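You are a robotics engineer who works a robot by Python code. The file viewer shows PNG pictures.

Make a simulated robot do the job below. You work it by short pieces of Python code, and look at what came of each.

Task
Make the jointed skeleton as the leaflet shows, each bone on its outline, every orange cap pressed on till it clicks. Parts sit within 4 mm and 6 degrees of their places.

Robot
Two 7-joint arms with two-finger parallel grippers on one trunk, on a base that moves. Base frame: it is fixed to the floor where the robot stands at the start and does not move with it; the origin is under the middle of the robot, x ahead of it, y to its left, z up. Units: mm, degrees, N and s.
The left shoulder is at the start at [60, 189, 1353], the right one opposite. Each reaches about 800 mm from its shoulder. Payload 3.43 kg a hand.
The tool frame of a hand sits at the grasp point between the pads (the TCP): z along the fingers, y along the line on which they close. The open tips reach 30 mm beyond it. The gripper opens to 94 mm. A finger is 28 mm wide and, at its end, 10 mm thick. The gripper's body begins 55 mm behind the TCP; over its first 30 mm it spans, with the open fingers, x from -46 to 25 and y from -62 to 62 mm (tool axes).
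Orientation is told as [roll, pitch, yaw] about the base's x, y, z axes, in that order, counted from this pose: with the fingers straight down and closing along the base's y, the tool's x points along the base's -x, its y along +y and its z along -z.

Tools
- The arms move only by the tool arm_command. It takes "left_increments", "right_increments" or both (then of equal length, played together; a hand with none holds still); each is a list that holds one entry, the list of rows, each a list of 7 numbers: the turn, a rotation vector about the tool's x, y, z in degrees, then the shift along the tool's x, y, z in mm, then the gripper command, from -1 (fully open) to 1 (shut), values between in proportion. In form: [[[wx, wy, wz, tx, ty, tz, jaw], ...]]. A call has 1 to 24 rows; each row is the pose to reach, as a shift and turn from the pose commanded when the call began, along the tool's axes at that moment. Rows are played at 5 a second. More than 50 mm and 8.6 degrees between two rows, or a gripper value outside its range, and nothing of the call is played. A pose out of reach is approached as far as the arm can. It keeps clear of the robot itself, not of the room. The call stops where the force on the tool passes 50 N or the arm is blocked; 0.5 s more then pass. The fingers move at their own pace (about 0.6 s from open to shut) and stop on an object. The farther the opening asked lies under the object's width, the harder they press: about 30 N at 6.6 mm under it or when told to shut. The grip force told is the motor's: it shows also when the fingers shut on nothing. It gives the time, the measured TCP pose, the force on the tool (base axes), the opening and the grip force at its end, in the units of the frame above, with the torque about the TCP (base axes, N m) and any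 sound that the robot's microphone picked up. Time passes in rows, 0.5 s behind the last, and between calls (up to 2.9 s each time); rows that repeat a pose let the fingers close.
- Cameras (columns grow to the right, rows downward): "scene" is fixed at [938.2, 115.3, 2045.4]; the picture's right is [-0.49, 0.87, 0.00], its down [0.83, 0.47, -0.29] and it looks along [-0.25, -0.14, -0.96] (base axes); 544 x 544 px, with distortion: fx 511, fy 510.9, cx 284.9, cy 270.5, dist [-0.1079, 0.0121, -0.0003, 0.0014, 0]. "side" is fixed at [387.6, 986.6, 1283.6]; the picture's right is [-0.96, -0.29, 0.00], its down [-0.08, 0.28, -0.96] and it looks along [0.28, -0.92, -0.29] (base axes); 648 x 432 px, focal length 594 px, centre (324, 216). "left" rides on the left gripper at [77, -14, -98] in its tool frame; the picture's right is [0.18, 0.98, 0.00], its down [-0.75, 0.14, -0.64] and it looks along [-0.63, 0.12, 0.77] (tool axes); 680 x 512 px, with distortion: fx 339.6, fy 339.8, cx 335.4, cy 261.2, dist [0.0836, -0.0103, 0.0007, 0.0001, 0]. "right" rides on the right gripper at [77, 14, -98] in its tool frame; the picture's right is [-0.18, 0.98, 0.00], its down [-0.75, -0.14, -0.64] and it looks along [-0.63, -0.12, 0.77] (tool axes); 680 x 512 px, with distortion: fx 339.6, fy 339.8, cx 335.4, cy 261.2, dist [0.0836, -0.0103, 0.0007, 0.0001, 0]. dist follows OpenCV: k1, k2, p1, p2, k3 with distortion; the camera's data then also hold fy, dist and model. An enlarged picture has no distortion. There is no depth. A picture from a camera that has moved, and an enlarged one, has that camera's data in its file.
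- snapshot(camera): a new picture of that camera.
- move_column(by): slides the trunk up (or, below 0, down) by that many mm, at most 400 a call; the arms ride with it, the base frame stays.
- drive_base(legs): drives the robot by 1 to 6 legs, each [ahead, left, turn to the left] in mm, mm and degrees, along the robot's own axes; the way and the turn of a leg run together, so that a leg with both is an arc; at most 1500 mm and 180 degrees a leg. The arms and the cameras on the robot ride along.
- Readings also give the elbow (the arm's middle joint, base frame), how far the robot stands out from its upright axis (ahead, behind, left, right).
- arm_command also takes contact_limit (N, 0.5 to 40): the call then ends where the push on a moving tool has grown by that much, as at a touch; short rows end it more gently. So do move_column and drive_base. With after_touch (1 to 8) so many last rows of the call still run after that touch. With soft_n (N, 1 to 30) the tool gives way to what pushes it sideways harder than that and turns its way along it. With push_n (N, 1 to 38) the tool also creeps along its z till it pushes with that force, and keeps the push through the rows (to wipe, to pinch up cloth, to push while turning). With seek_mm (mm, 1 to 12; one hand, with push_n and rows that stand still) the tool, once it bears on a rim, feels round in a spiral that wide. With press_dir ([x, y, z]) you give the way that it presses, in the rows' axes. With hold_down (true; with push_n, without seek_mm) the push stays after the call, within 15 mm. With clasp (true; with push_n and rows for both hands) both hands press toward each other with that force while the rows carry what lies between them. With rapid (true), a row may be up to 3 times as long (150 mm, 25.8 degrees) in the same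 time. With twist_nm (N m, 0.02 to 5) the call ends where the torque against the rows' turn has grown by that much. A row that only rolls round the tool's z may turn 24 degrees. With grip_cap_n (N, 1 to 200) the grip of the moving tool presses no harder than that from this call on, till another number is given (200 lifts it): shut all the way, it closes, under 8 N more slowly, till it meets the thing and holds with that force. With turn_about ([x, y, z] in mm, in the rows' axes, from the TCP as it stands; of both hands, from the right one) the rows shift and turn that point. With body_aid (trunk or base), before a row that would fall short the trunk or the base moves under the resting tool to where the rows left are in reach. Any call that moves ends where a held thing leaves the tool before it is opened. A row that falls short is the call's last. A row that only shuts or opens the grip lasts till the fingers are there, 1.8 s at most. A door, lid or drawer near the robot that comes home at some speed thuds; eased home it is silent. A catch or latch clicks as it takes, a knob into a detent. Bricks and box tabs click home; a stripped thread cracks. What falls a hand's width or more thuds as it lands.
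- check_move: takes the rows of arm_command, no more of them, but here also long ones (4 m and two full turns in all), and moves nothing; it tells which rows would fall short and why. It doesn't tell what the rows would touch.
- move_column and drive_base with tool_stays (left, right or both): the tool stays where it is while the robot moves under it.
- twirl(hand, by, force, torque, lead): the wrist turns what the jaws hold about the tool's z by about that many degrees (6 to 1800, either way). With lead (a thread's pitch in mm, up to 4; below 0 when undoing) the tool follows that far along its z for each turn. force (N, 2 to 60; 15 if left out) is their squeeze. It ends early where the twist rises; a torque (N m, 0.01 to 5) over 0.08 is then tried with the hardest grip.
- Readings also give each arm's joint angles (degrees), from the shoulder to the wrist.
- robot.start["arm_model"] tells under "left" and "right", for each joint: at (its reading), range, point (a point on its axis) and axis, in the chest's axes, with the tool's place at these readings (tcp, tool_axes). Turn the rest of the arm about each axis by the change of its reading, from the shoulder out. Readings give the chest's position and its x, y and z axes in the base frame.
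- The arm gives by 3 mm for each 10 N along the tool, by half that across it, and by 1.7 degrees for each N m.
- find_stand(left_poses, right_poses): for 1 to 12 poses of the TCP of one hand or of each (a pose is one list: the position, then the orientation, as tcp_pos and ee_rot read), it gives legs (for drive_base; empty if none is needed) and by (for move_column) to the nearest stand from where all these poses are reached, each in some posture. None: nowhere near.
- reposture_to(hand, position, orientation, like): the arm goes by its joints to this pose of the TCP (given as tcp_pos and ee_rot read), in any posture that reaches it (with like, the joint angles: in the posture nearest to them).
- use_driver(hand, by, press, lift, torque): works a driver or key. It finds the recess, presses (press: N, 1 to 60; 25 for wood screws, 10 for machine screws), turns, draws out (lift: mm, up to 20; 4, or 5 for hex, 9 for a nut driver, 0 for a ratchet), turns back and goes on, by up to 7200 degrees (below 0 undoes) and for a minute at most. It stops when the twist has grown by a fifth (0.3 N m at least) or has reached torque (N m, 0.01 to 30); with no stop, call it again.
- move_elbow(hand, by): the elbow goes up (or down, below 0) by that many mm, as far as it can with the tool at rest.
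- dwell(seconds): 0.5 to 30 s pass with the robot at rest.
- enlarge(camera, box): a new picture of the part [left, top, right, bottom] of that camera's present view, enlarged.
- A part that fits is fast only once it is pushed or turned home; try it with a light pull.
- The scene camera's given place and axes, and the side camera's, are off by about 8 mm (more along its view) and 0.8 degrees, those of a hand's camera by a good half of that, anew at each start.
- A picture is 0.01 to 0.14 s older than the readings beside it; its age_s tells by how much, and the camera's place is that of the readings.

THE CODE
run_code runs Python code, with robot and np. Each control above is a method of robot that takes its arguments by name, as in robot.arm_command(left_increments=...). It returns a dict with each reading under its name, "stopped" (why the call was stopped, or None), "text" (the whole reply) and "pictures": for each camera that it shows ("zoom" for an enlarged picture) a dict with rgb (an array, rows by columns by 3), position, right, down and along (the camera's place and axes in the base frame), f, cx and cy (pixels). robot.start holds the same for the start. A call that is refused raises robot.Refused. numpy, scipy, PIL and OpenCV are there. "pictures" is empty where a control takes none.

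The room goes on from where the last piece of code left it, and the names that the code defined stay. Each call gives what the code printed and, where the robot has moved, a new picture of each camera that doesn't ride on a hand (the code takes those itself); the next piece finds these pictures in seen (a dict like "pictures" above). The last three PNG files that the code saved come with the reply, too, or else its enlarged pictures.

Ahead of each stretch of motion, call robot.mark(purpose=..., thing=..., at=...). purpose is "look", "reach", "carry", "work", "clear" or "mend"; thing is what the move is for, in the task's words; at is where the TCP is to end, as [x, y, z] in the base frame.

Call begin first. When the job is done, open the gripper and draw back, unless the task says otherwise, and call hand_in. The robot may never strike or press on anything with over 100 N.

Request:
begin()

```text
The code runs in /workdir/runs/start0.
clock: 0.0
left_tcp_pos: [340.9, 82.2, 1153.6]
left_ee_rot: [-0.1, 0.0, 0.0]
left_wrist_force: [-0.2, 0.8, 0.3]
left_moment: [-0.02, -0.04, -0.01]
left_gripper_width: 94.2
left_grip_force: 0.1
left_joint angles: [-20.8, 14.6, 26.9, 117.9, -0.1, 20.5, 20.9]
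left_elbow: [220.5, 126.9, 1601.8]
right_tcp_pos: [316.1, -268.6, 1125.7]
right_ee_rot: [0.0, 0.1, -0.1]
right_wrist_force: [0.6, -0.1, -0.2]
right_moment: [0.04, 0.03, -0.04]
right_gripper_width: 94.1
right_grip_force: 0.1
right_joint angles: [17.3, 18.8, 25.8, 126.0, 0.0, 9.4, -17.3]
right_elbow: [240.5, -246.5, 1591.3]
trunk travel left (down, up): [-925.0, 65.0]
robot x, y, heading: [0.4, 1.7, -0.0]
stands out: [392.0, 260.0, 273.0, 331.0]
chest position: [1.3, -0.6, 1352.8]
chest axes: [[1.0, 0.0, -0.0013], [0.0, 1.0, 0.0006], [0.0013, -0.0006, 1.0]]
at 0 s; pictures: scene, side
```

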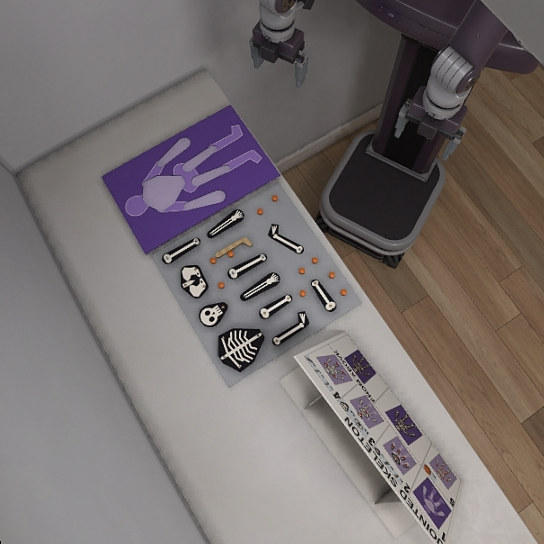

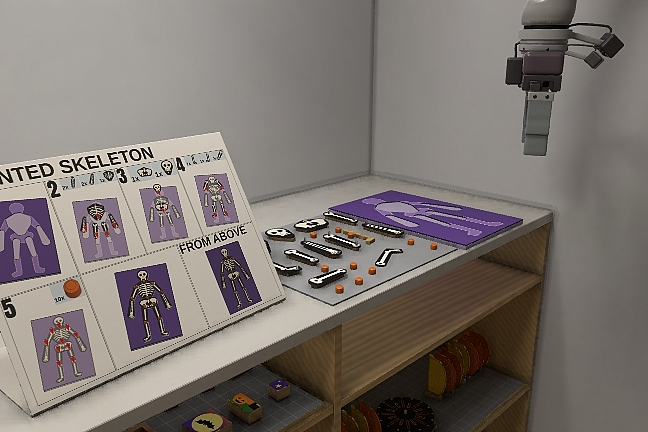

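```python
import numpy as np, cv2, os
from PIL import Image
print(os.getcwd())
print(robot.start.keys())
for k,v in robot.start['pictures'].items():
    print(k,{a:(b if a!='rgb' else b.shape) for a,b in v.items()})
def save(p,name,scale=1):
    im=p['rgb'] if isinstance(p,dict) else p
    im=np.asarray(im).astype(np.uint8)
    if scale!=1: im=cv2.resize(im,None,fx=scale,fy=scale,interpolation=cv2.INTER_CUBIC)
    Image.fromarray(im).save(name)
z=robot.enlarge(camera='side',box=[0,130,150,280]); print(z['text']); print({a:(b if a!='rgb' else b.shape) for a,b in z['pictures']['zoom'].items()})
save(z['pictures']['zoom'],'a.png')
z=robot.enlarge(camera='side',box=[120,130,260,270]);save(z['pictures']['zoom'],'b.png')
z=robot.enlarge(camera='side',box=[0,230,290,420]);save(z['pictures']['zoom'],'c.png')
print(robot.start['arm_model'])
```

```text
/workdir/runs/start0
dict_keys(['stopped', 'text', 'clock', 'left_tcp_pos', 'left_ee_rot', 'left_wrist_force', 'left_moment', 'left_gripper_width', 'left_grip_force', 'left_joint angles', 'left_elbow', 'right_tcp_pos', 'right_ee_rot', 'right_wrist_force', 'right_moment', 'right_gripper_width', 'right_grip_force', 'right_joint angles', 'right_elbow', 'trunk travel left (down, up)', 'robot x, y, heading', 'stands out', 'chest position', 'chest axes', 'pictures', 'arm_model'])
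scene {'position': array([ 938.2,  115.3, 2045.4]), 'right': array([-0.4917,  0.8708,  0.    ]), 'down': array([ 0.8338,  0.4708, -0.2884]), 'along': array([-0.2511, -0.1418, -0.9575]), 'f': 511.0, 'cx': 284.9, 'cy': 270.5, 'fy': 510.9, 'dist': array([-0.1079,  0.0121, -0.0003,  0.0014,  0.    ]), 'model': 'radial', 'age_s': 0.11, 'rgb': (544, 544, 3)}
right {'position': array([ 237.5, -254.1, 1223.4]), 'right': array([ 1.84e-01,  9.83e-01, -4.00e-04]), 'down': array([ 0.755 , -0.141 ,  0.6404]), 'along': array([ 0.6295, -0.1182, -0.768 ]), 'f': 339.6, 'cx': 335.4, 'cy': 261.2, 'fy': 339.8, 'dist': array([ 0.0836, -0.0103,  0.0007,  0.0001,  0.    ]), 'model': 'radial', 'age_s': 0.099, 'rgb': (512, 680, 3)}
left {'position': array([ 263.1,   67.2, 1253.3]), 'right': array([-1.841e-01,  9.829e-01,  3.000e-04]), 'down': array([0.7547, 0.1412, 0.6406]), 'along': array([ 0.6296,  0.1182, -0.7679]), 'f': 339.6, 'cx': 335.4, 'cy': 261.2, 'fy': 339.8, 'dist': array([ 0.0836, -0.0103,  0.0007,  0.0001,  0.    ]), 'model': 'radial', 'age_s': 0.09, 'rgb': (512, 680, 3)}
side {'position': array([ 387.6,  986.6, 1283.6]), 'right': array([-0.9576, -0.288 ,  0.    ]), 'down': array([-0.0833,  0.277 , -0.9573]), 'along': array([ 0.2757, -0.9167, -0.2892]), 'f': 593.5, 'cx': 324.0, 'cy': 216.0, 'age_s': 0.109, 'rgb': (432, 648, 3)}
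2.88 times; it has an f, cx and cy of its own
{'position': array([ 387.6,  986.6, 1283.6]), 'right': array([-0.9576, -0.288 ,  0.    ]), 'down': array([-0.0833,  0.277 , -0.9573]), 'along': array([ 0.2757, -0.9167, -0.2892]), 'f': 1709.2, 'cx': 933.1, 'cy': 247.7, 'age_s': 0.109, 'rgb': (432, 648, 3)}
{'left': {'at': [-20.84, 14.64, 26.9, 117.9, -0.08, 20.52, 20.92], 'range': [[-129.0, 129.0], [-18.0, 155.0], [-26.0, 95.0], [2.0, 147.0], [-164.0, 164.0], [-115.0, 55.0], [-172.0, 172.0]], 'point': [[58.4, 189.6, -99.6], [58.3, 189.6, 0.4], [95.6, 175.4, 154.0], [218.1, 128.8, 250.0], [277.0, 106.4, 181.2], [337.5, 83.3, 9.1], [337.7, 83.3, -60.9]], 'axis': [[-0.0013, 0.0006, 1.0], [0.3557, 0.9346, -0.0001], [0.3557, 0.9346, -0.0001], [0.3557, 0.9346, -0.0001], [-0.3293, 0.1254, 0.9359], [0.357, 0.9341, 0.0004], [-0.002, 0.0003, 1.0]], 'slides': [False, False, False, False, False, False, False], 'tcp': [337.9, 83.3, -195.9], 'tool_axes': [[-1.0, -0.0001, -0.002], [-0.0001, 1.0, -0.0003], [0.002, -0.0003, -1.0]]}, 'right': {'at': [17.29, 18.8, 25.81, 125.99, 0.02, 9.39, -17.32], 'range': [[-129.0, 129.0], [-18.0, 155.0], [-26.0, 95.0], [2.0, 147.0], [-164.0, 164.0], [-115.0, 55.0], [-172.0, 172.0]], 'point': [[58.4, -188.1, -99.4], [58.3, -188.0, 0.6], [106.9, -203.2, 151.0], [236.8, -243.6, 239.8], [283.1, -258.0, 160.2], [312.0, -267.0, -21.2], [312.1, -267.1, -91.2]], 'axis': [[0.0013, -0.0006, -1.0], [0.2973, 0.9548, -0.0002], [0.2973, 0.9548, -0.0002], [0.2973, 0.9548, -0.0002], [0.1572, -0.0491, -0.9863], [0.2975, 0.9547, -0.0001], [0.0015, -0.0006, -1.0]], 'slides': [False, False, False, False, False, False, False], 'tcp': [312.3, -267.2, -226.2], 'tool_axes': [[-1.0, -0.0002, -0.0015], [-0.0002, 1.0, -0.0006], [0.0015, -0.0006, -1.0]]}}
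at 0 s; pictures: a.png, b.png, c.png
```

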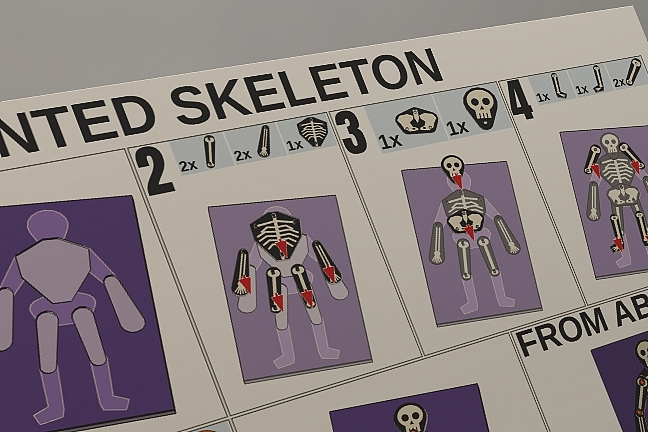

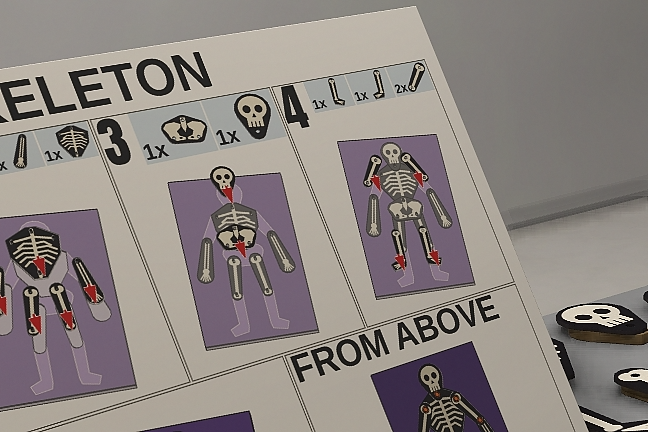

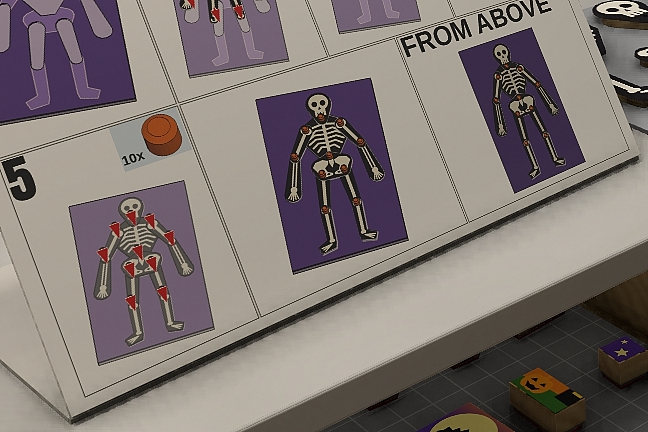

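```python
def zoom(cam,box,name=None,scale=1):
    z=robot.enlarge(camera=cam,box=box)['pictures']['zoom']
    if name: save(z,name,scale)
    return z
zoom('side',[45,165,135,265],'a.png',2)
zoom('side',[115,155,195,250],'b.png',2)
zoom('side',[170,145,245,235],'c.png',2)
```

```text
at 0 s; pictures: a.png, b.png, c.png
```

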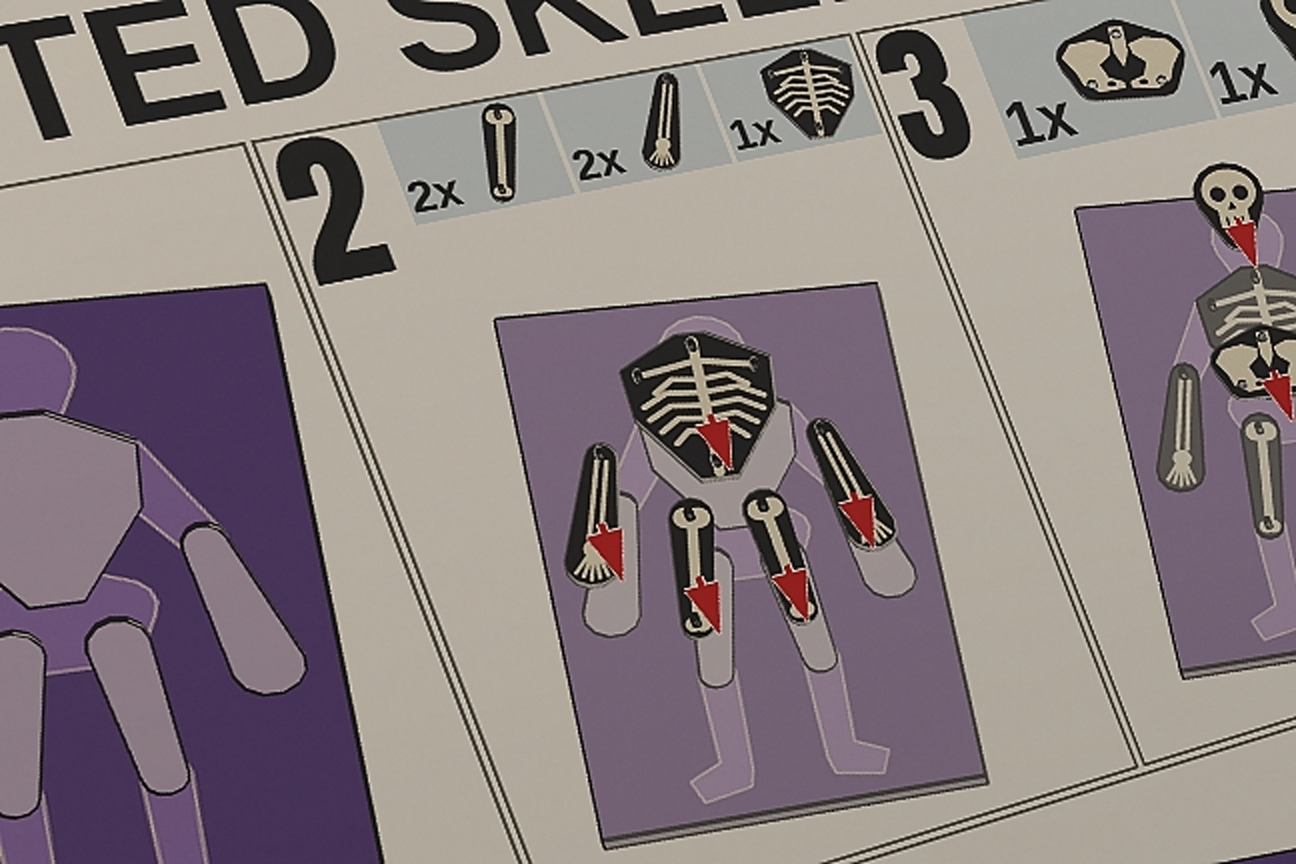

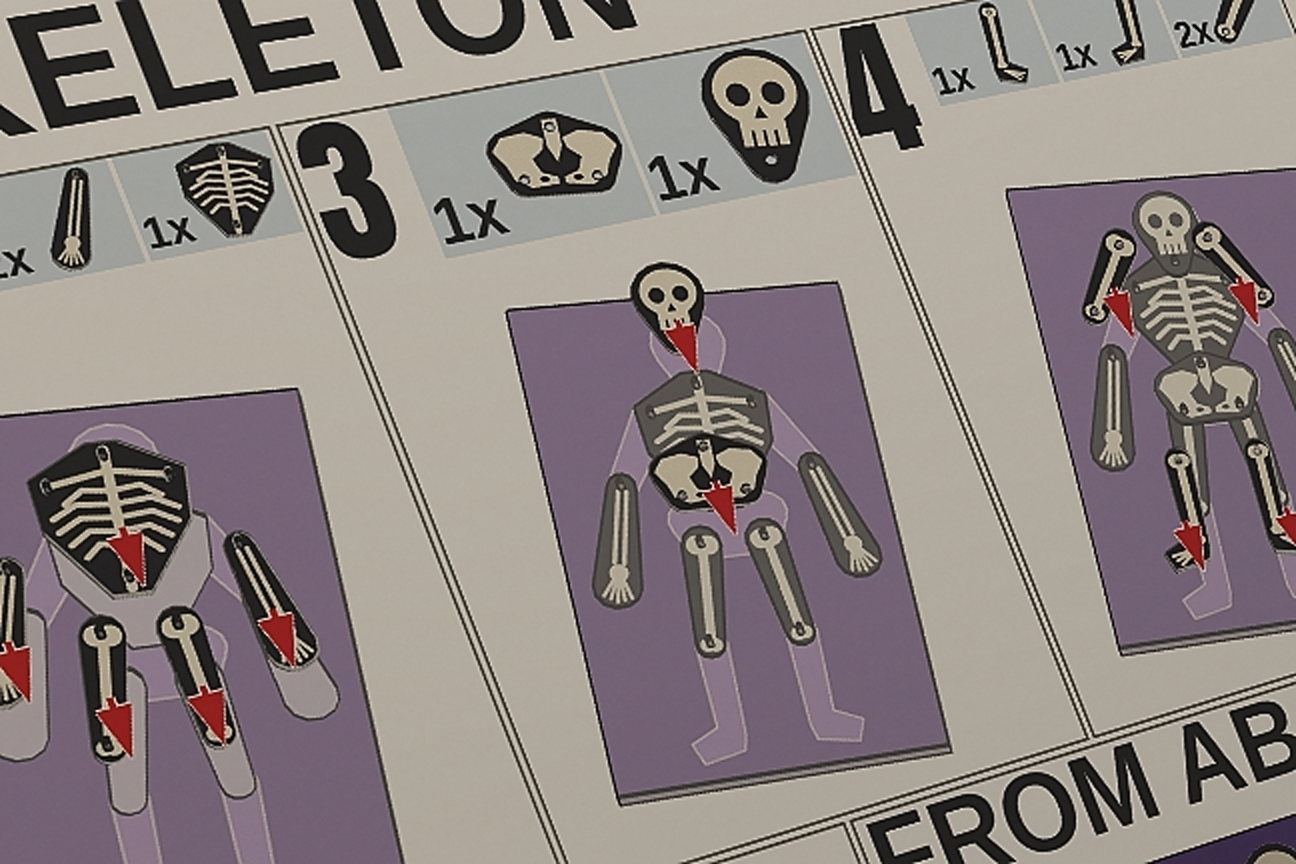

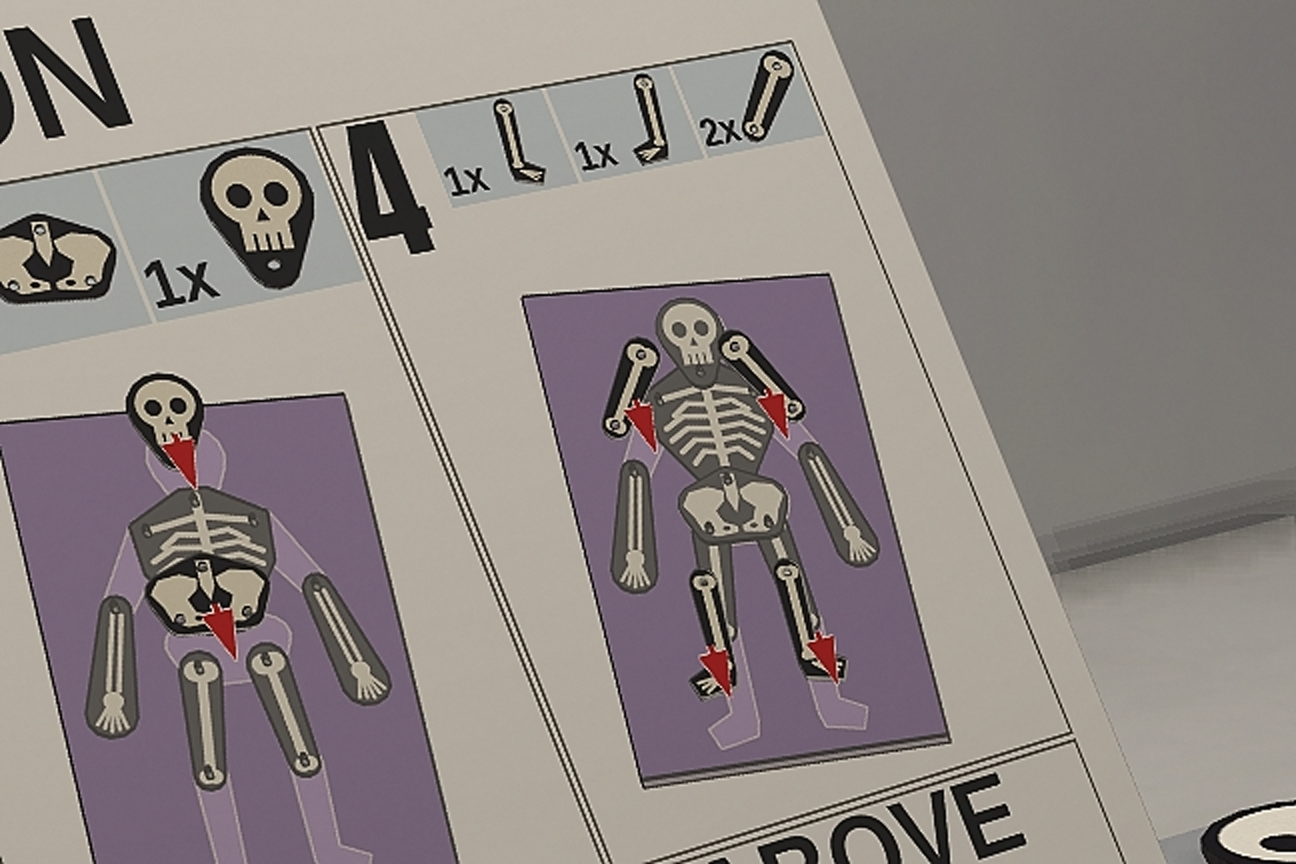

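```python
zoom('side',[105,255,195,355],'a.png',2)
zoom('side',[195,235,270,320],'b.png',2)
zoom('side',[15,275,110,395],'c.png',2)
```

```text
at 0 s; pictures: a.png, b.png, c.png
```

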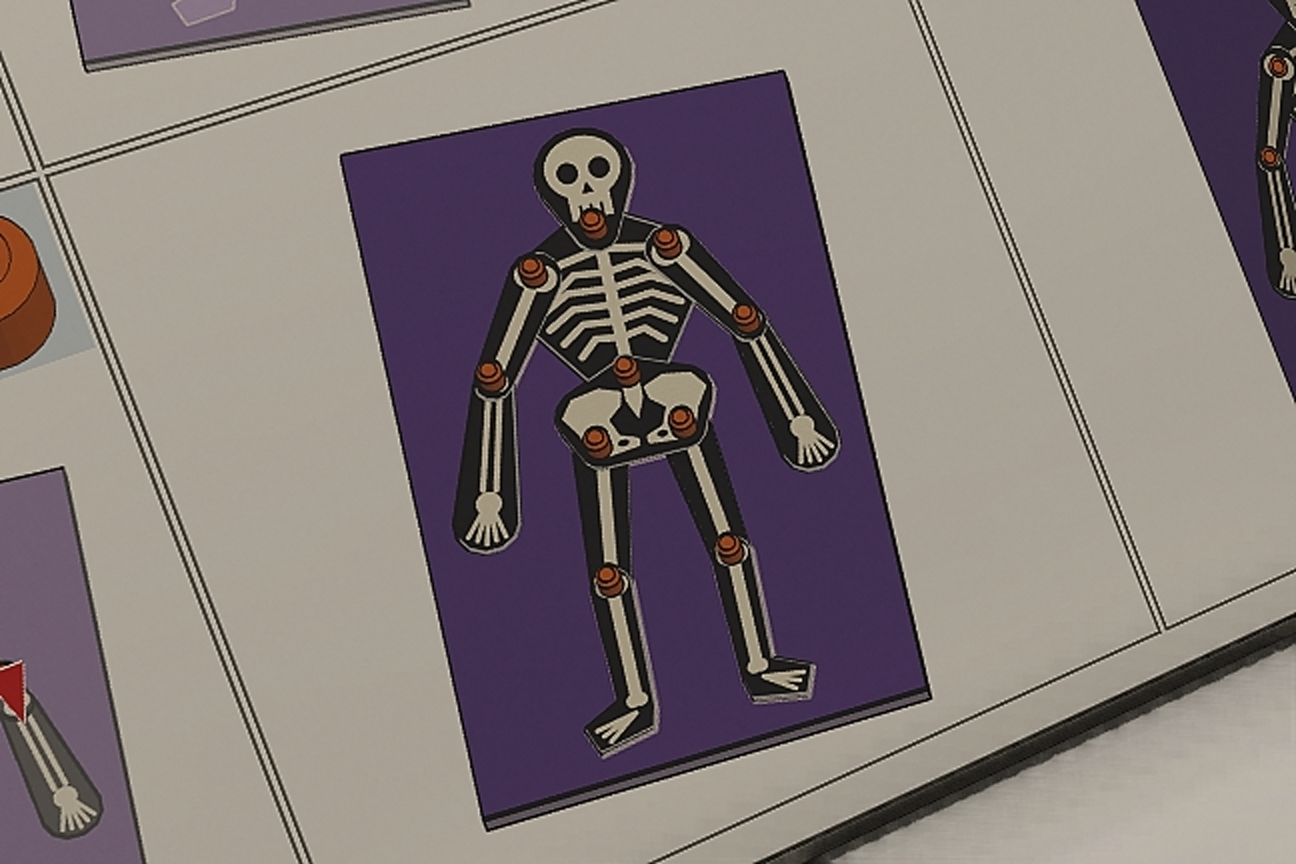

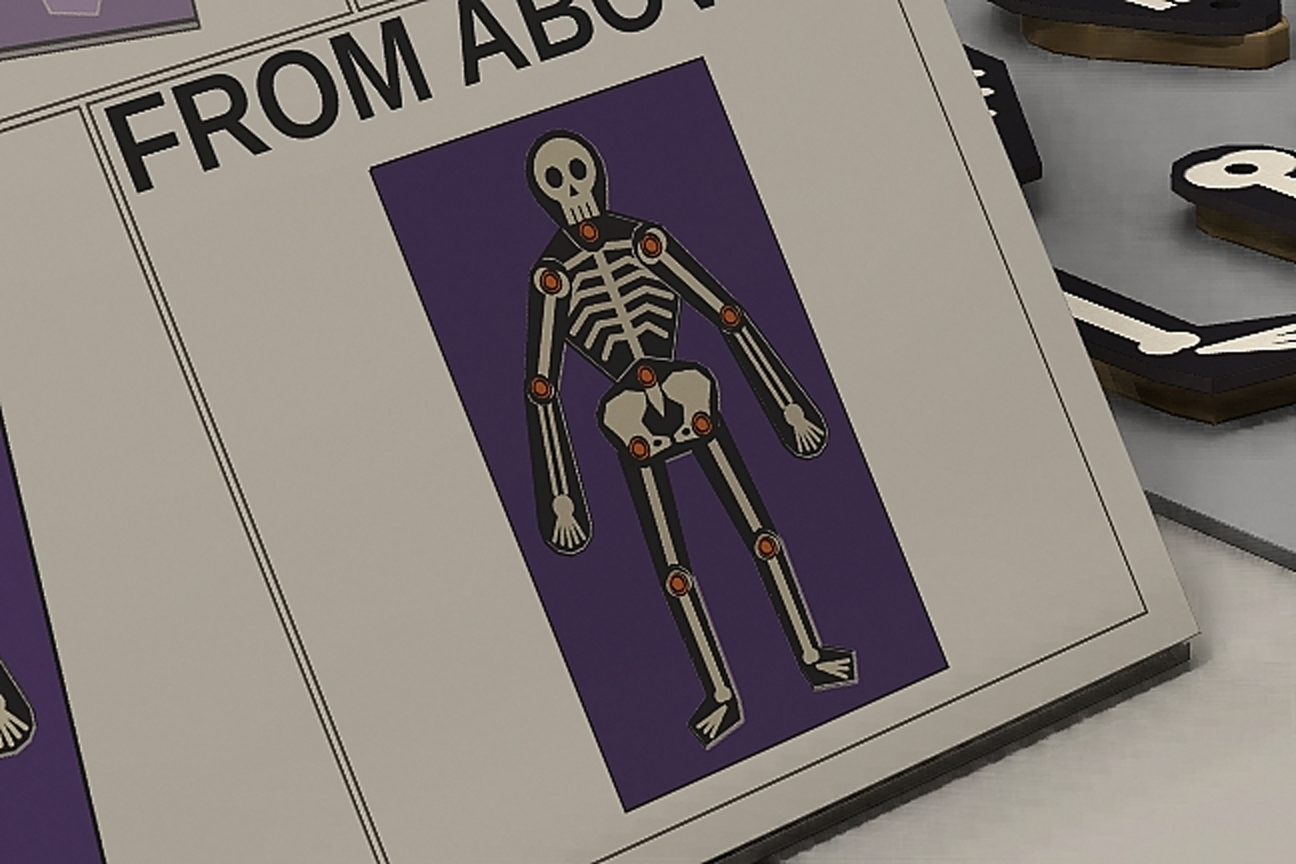

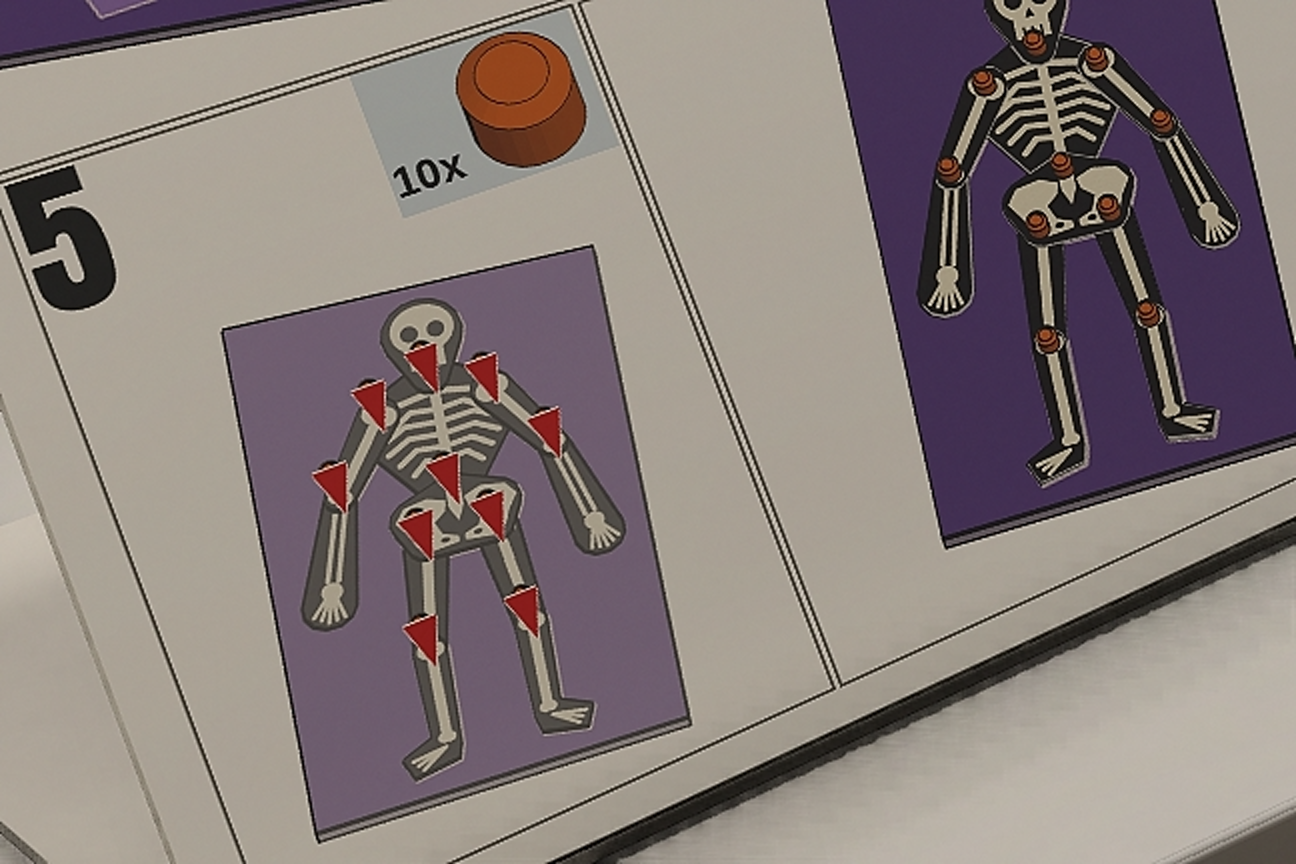

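```python
zoom('scene',[95,95,290,270],'a.png',2)
zoom('scene',[145,180,365,390],'b.png',2)
zoom('side',[250,190,470,320],'c.png',2)
```

```text
at 0 s; pictures: a.png, b.png, c.png
```

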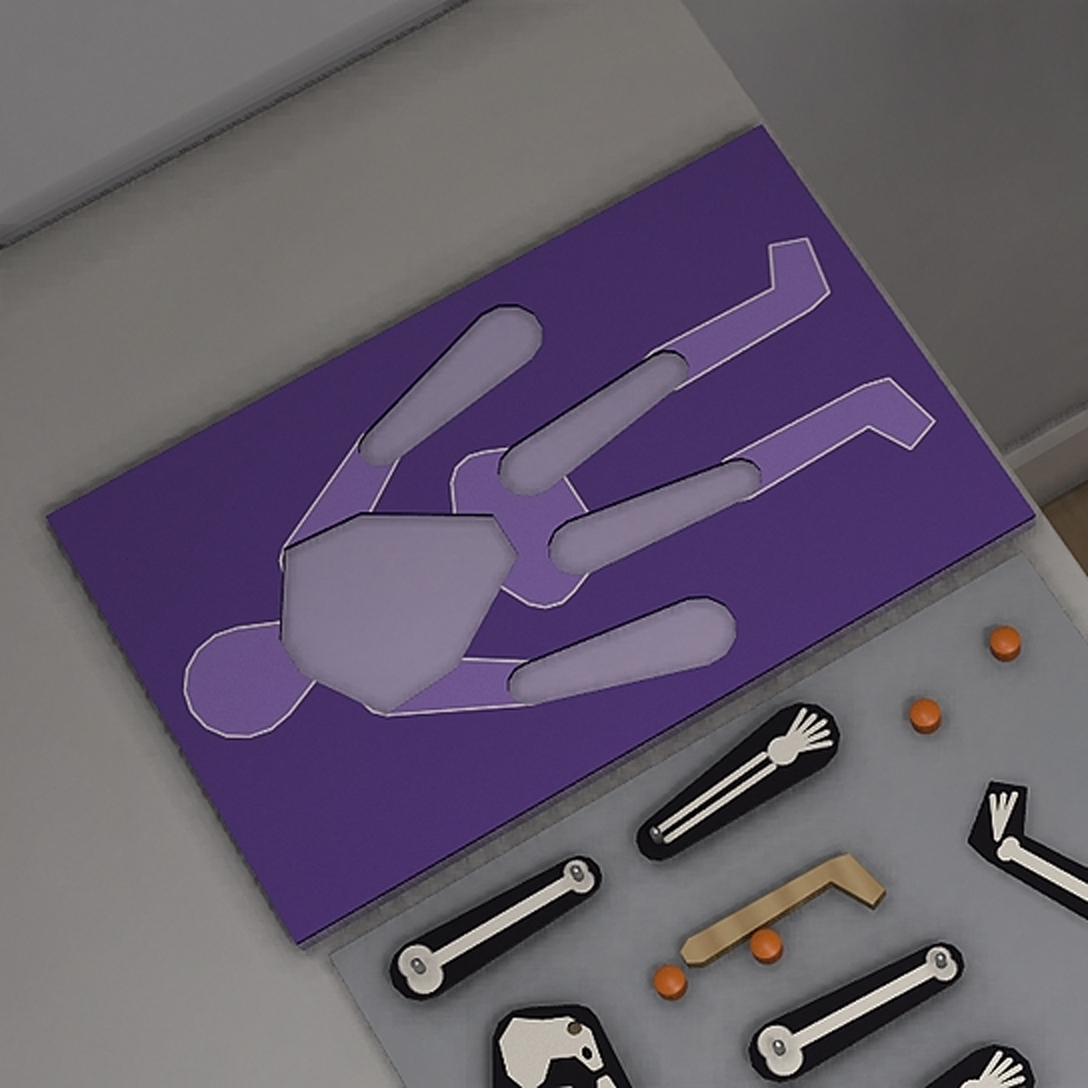

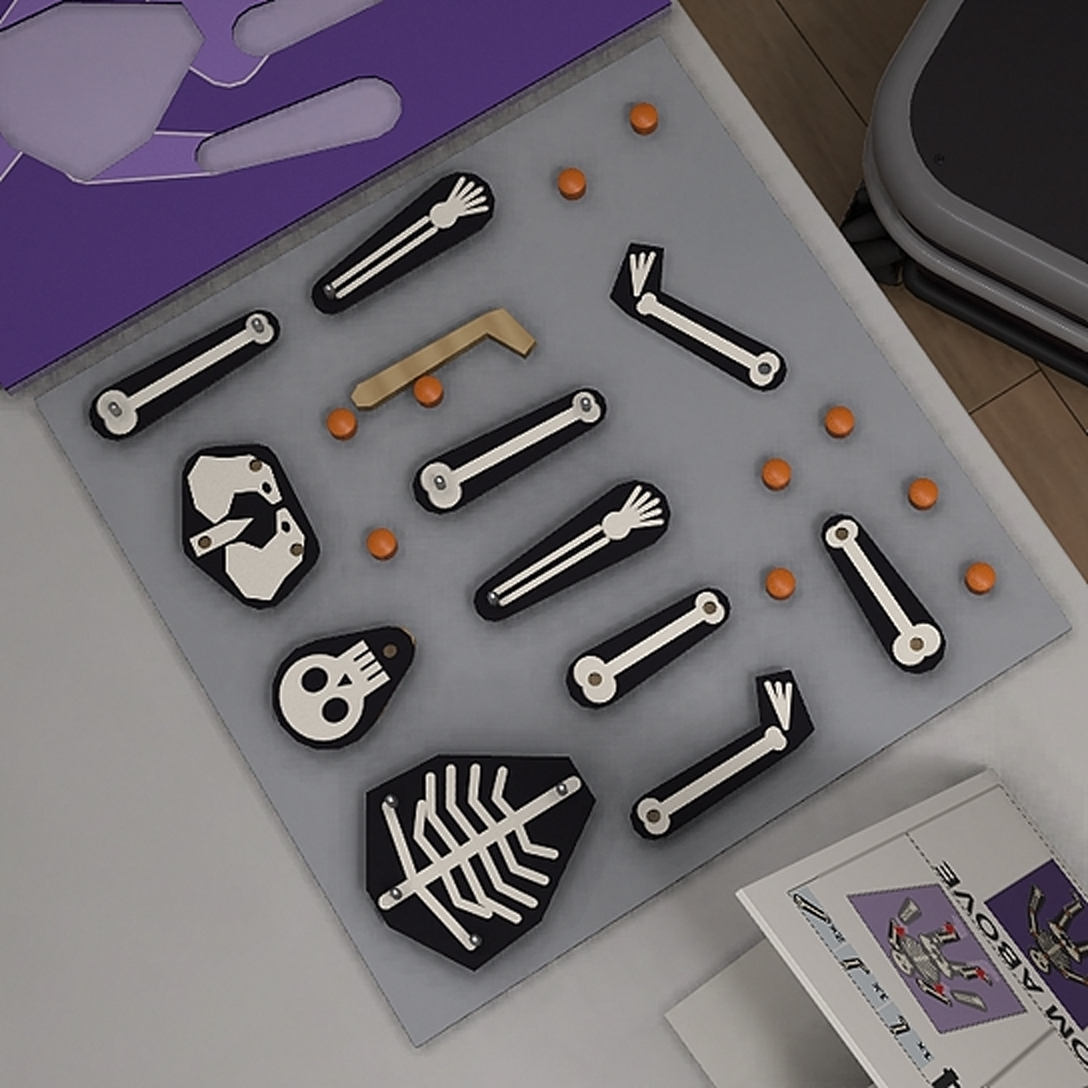

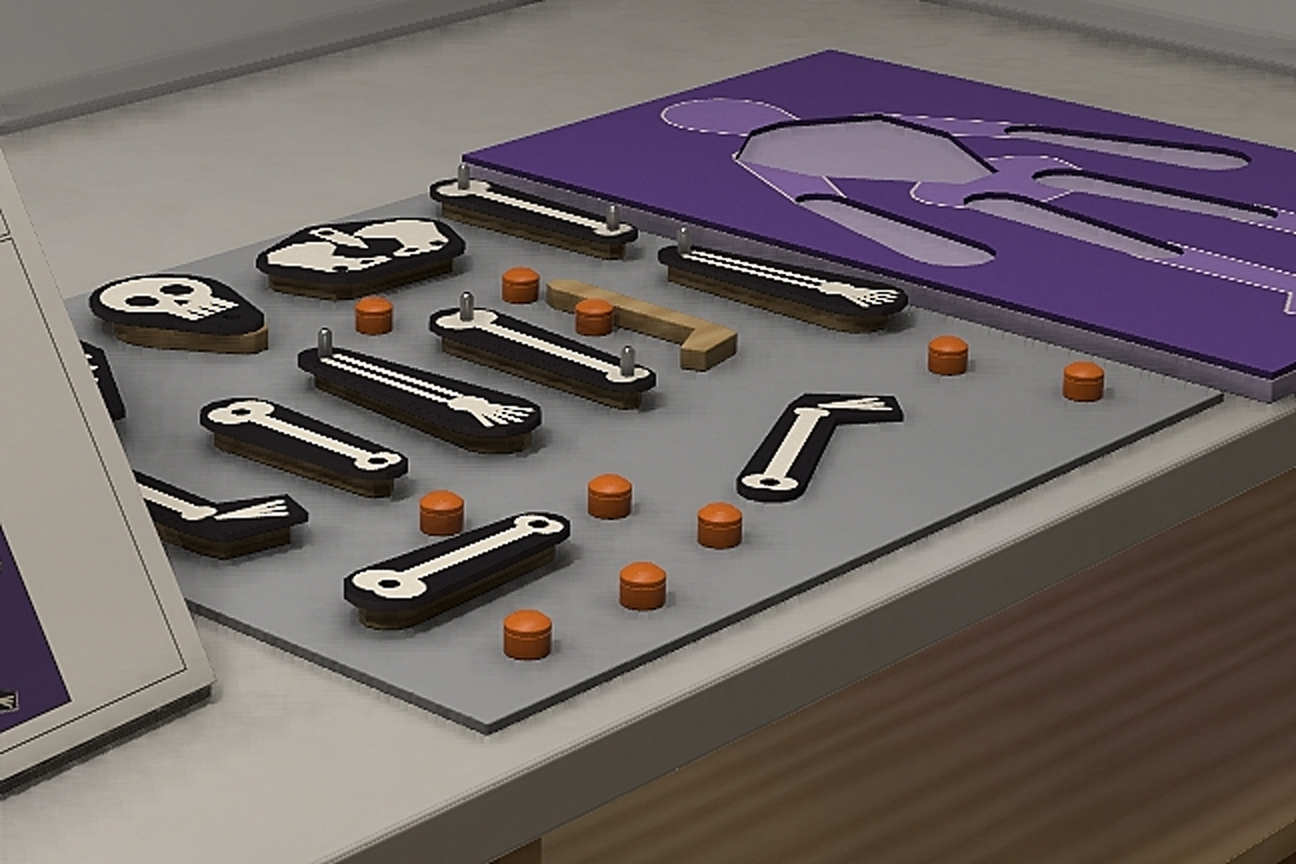

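```python
L=robot.snapshot(camera='left')['pictures']['left']; R_=robot.snapshot(camera='right')['pictures']['right']
save(L,'a.png',1.5); save(R_,'b.png',1.5)
zoom('side',[0,180,80,290],'c.png',1.5)
```

```text
at 0 s; pictures: a.png, b.png, c.png
```

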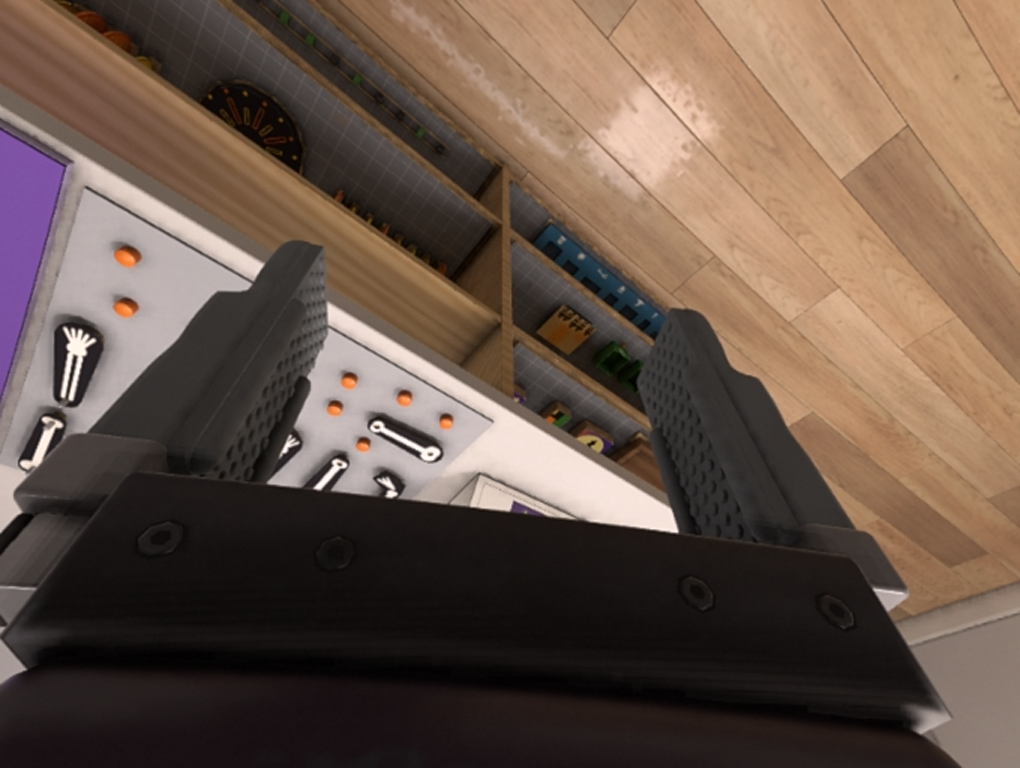

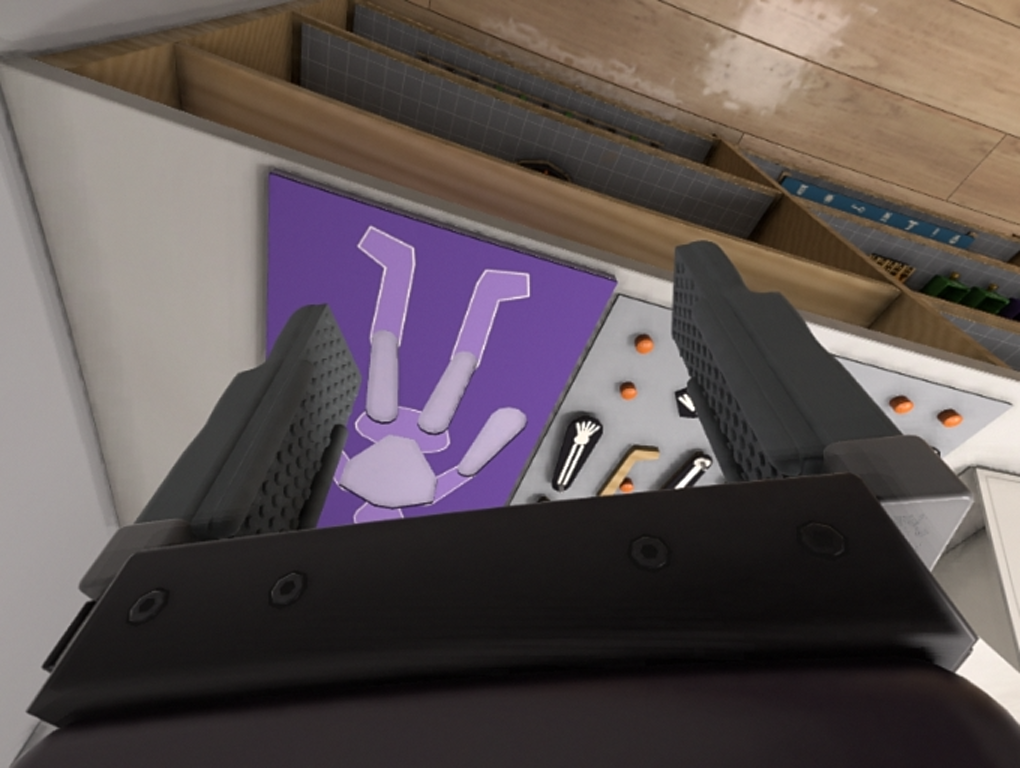

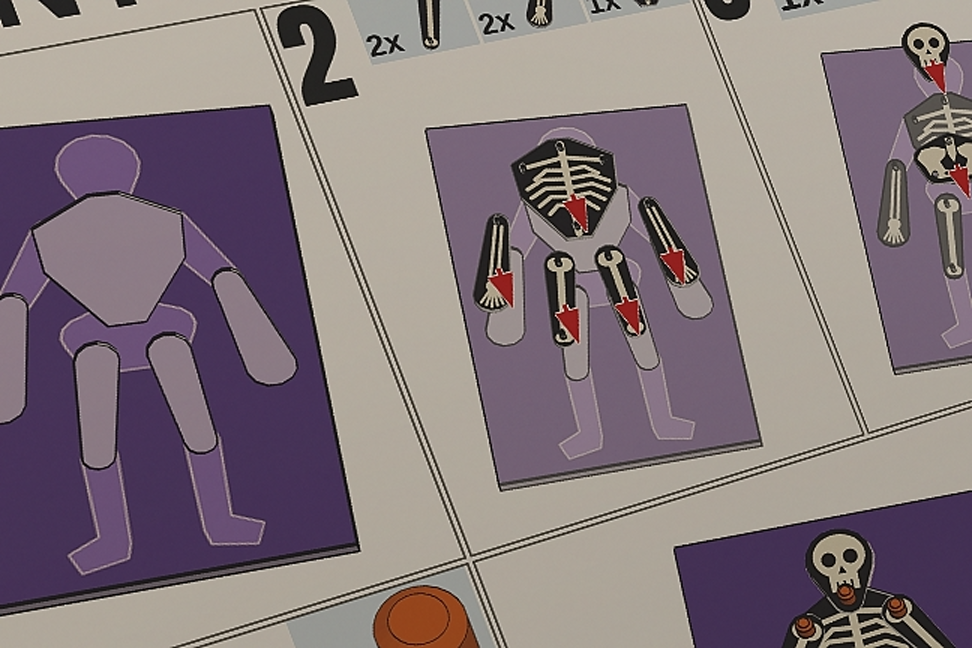

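```python
from scipy.spatial.transform import Rotation as Rot
from scipy.optimize import least_squares
def camR(p):
    M=np.array([p['right'],p['down'],p['along']],float)
    U,S,Vt=np.linalg.svd(M); return U@Vt
def Kd(p):
    K=np.array([[p['f'],0,p['cx']],[0,p.get('fy',p['f']),p['cy']],[0,0,1.]])
    d=np.array(p.get('dist',np.zeros(5)),float)
    return K,d
def norm_pts(p,uv):
    K,d=Kd(p); uv=np.asarray(uv,float).reshape(-1,1,2)
    return cv2.undistortPointsIter(uv,K,d,None,None,(cv2.TERM_CRITERIA_COUNT|cv2.TERM_CRITERIA_EPS,50,1e-9)).reshape(-1,2)
def rays(p,uv):
    n=norm_pts(p,uv); v=np.c_[n,np.ones(len(n))]@camR(p)
    return v/np.linalg.norm(v,axis=1,keepdims=True)
def onz(p,uv,z):
    r=rays(p,uv); o=np.array(p['position'],float)
    t=(z-o[2])/r[:,2]; return o+r*t[:,None]
def proj(p,X):
    X=np.asarray(X,float).reshape(-1,3); c=(X-np.array(p['position']))@camR(p).T
    x=c[:,0]/c[:,2]; y=c[:,1]/c[:,2]; K,d=Kd(p)
    r2=x*x+y*y; k=1+d[0]*r2+d[1]*r2*r2+d[4]*r2**3
    xd=x*k+2*d[2]*x*y+d[3]*(r2+2*x*x); yd=y*k+d[2]*(r2+2*y*y)+2*d[3]*x*y
    return np.c_[K[0,0]*xd+K[0,2],K[1,1]*yd+K[1,2]]
def tri(obs):
    A=np.zeros((3,3));b=np.zeros(3)
    for p,uv in obs:
        r=rays(p,uv)[0];M=np.eye(3)-np.outer(r,r);A+=M;b+=M@np.array(p['position'])
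    X=np.linalg.solve(A,b)
    return X,[round(float(np.linalg.norm(np.cross(X-np.array(p['position']),rays(p,uv)[0]))),1) for p,uv in obs]
zs1=zoom('scene',[95,95,290,270]); zs2=zoom('scene',[145,180,365,390]); zd=zoom('side',[250,190,470,320])
for z in (zs1,zs2,zd): print({a:b for a,b in z.items() if a!='rgb'})
h=lambda u,v,s=2:((u+.5)/s-.5,(v+.5)/s-.5)
print(tri([(zs1,h(47,516)),(zd,h(830,49))]))
print(tri([(zs1,h(297,944)),(zd,h(462,156))]))
print(tri([(zs1,h(1035,517)),(zd,h(1273,373)),(R_,h(615,279,1.5)),(L,h(67,164,1.5))]))
print(tri([(zs1,h(762,125)),(R_,h(270,174,1.5))]))
print(tri([(zs2,h(1071,630)),(zd,h(487,725)),(R_,h(1013,403,1.5)),(L,h(493,421,1.5))]))
print(tri([(zs2,h(662,37)),(zd,h(1221,395)),(R_,h(618,295,1.5)),(L,h(85,188,1.5))]))
```

```text
{'position': array([ 938.2,  115.3, 2045.4]), 'right': array([-0.4917,  0.8708,  0.    ]), 'down': array([ 0.8338,  0.4708, -0.2884]), 'along': array([-0.2511, -0.1418, -0.9575]), 'f': 1383.8, 'cx': 530.2, 'cy': 517.3, 'age_s': 0.11}
{'position': array([ 938.2,  115.3, 2045.4]), 'right': array([-0.4917,  0.8708,  0.    ]), 'down': array([ 0.8338,  0.4708, -0.2884]), 'along': array([-0.2511, -0.1418, -0.9575]), 'f': 1247.5, 'cx': 346.9, 'cy': 235.7, 'age_s': 0.11}
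{'position': array([ 387.6,  986.6, 1283.6]), 'right': array([-0.9576, -0.288 ,  0.    ]), 'down': array([-0.0833,  0.277 , -0.9573]), 'along': array([ 0.2757, -0.9167, -0.2892]), 'f': 1748.0, 'cx': 218.0, 'cy': 101.1, 'age_s': 0.109}
(array([ 657.34272693, -584.58246902,  884.76070236]), [11.4, 11.4])
(array([ 772.99227761, -367.73274623,  881.89987109]), [10.8, 10.8])
(array([ 429.35873625, -198.31695744,  877.07815639]), [12.7, 10.4, 7.5, 0.5])
(array([ 310.3769921 , -406.56753399,  899.75001834]), [2.8, 2.8])
(array([621.49478157, 130.4923609 , 866.01036936]), [14.8, 8.8, 5.7, 7.0])
(array([ 446.16328556, -195.49519951,  870.19931228]), [14.2, 11.1, 7.7, 2.1])
at 0 s; pictures: 017_zoom.png, 018_zoom.png, 019_zoom.png
```

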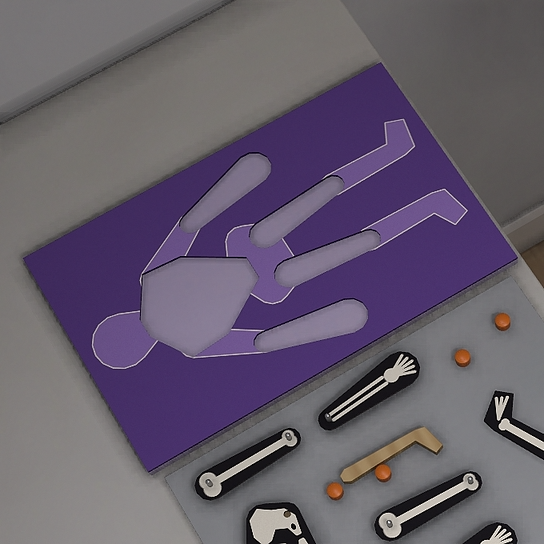

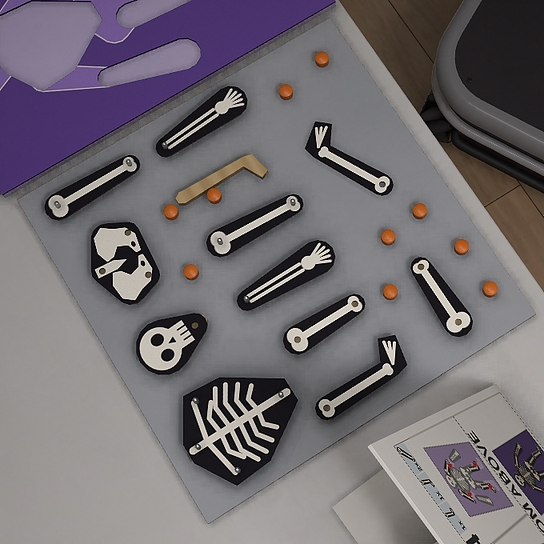

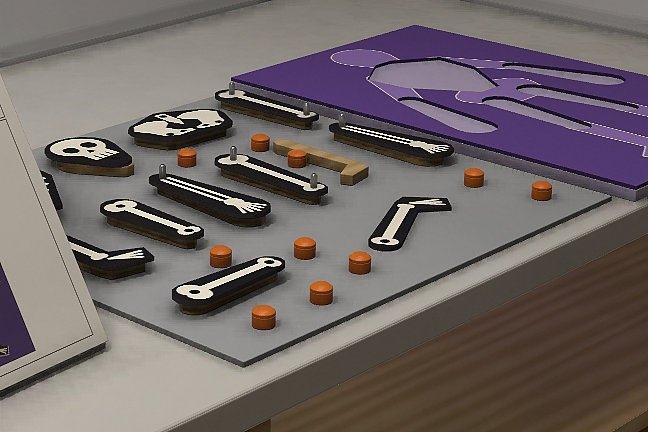

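```python
zr1=zoom('right',[160,100,430,330],'a.png',2)
zr2=zoom('right',[340,170,680,340],'b.png',2)
zl1=zoom('left',[0,90,340,345],'c.png',2)
for z in (zr1,zr2,zl1): print({a:b for a,b in z.items() if a!='rgb'})
```

```text
{'position': array([ 237.5, -254.1, 1223.4]), 'right': array([ 1.84e-01,  9.83e-01, -4.00e-04]), 'down': array([ 0.755 , -0.141 ,  0.6404]), 'along': array([ 0.6295, -0.1182, -0.768 ]), 'f': 768.7, 'cx': 427.9, 'cy': 358.3, 'age_s': 0.099}
{'position': array([ 237.5, -254.1, 1223.4]), 'right': array([ 1.84e-01,  9.83e-01, -4.00e-04]), 'down': array([ 0.755 , -0.141 ,  0.6404]), 'along': array([ 0.6295, -0.1182, -0.768 ]), 'f': 725.5, 'cx': -9.9, 'cy': 269.7, 'age_s': 0.099}
{'position': array([ 263.1,   67.2, 1253.3]), 'right': array([-1.841e-01,  9.829e-01,  3.000e-04]), 'down': array([0.7547, 0.1412, 0.6406]), 'along': array([ 0.6296,  0.1182, -0.7679]), 'f': 693.8, 'cx': 657.0, 'cy': 342.9, 'age_s': 0.09}
at 0 s; pictures: a.png, b.png, c.png
```

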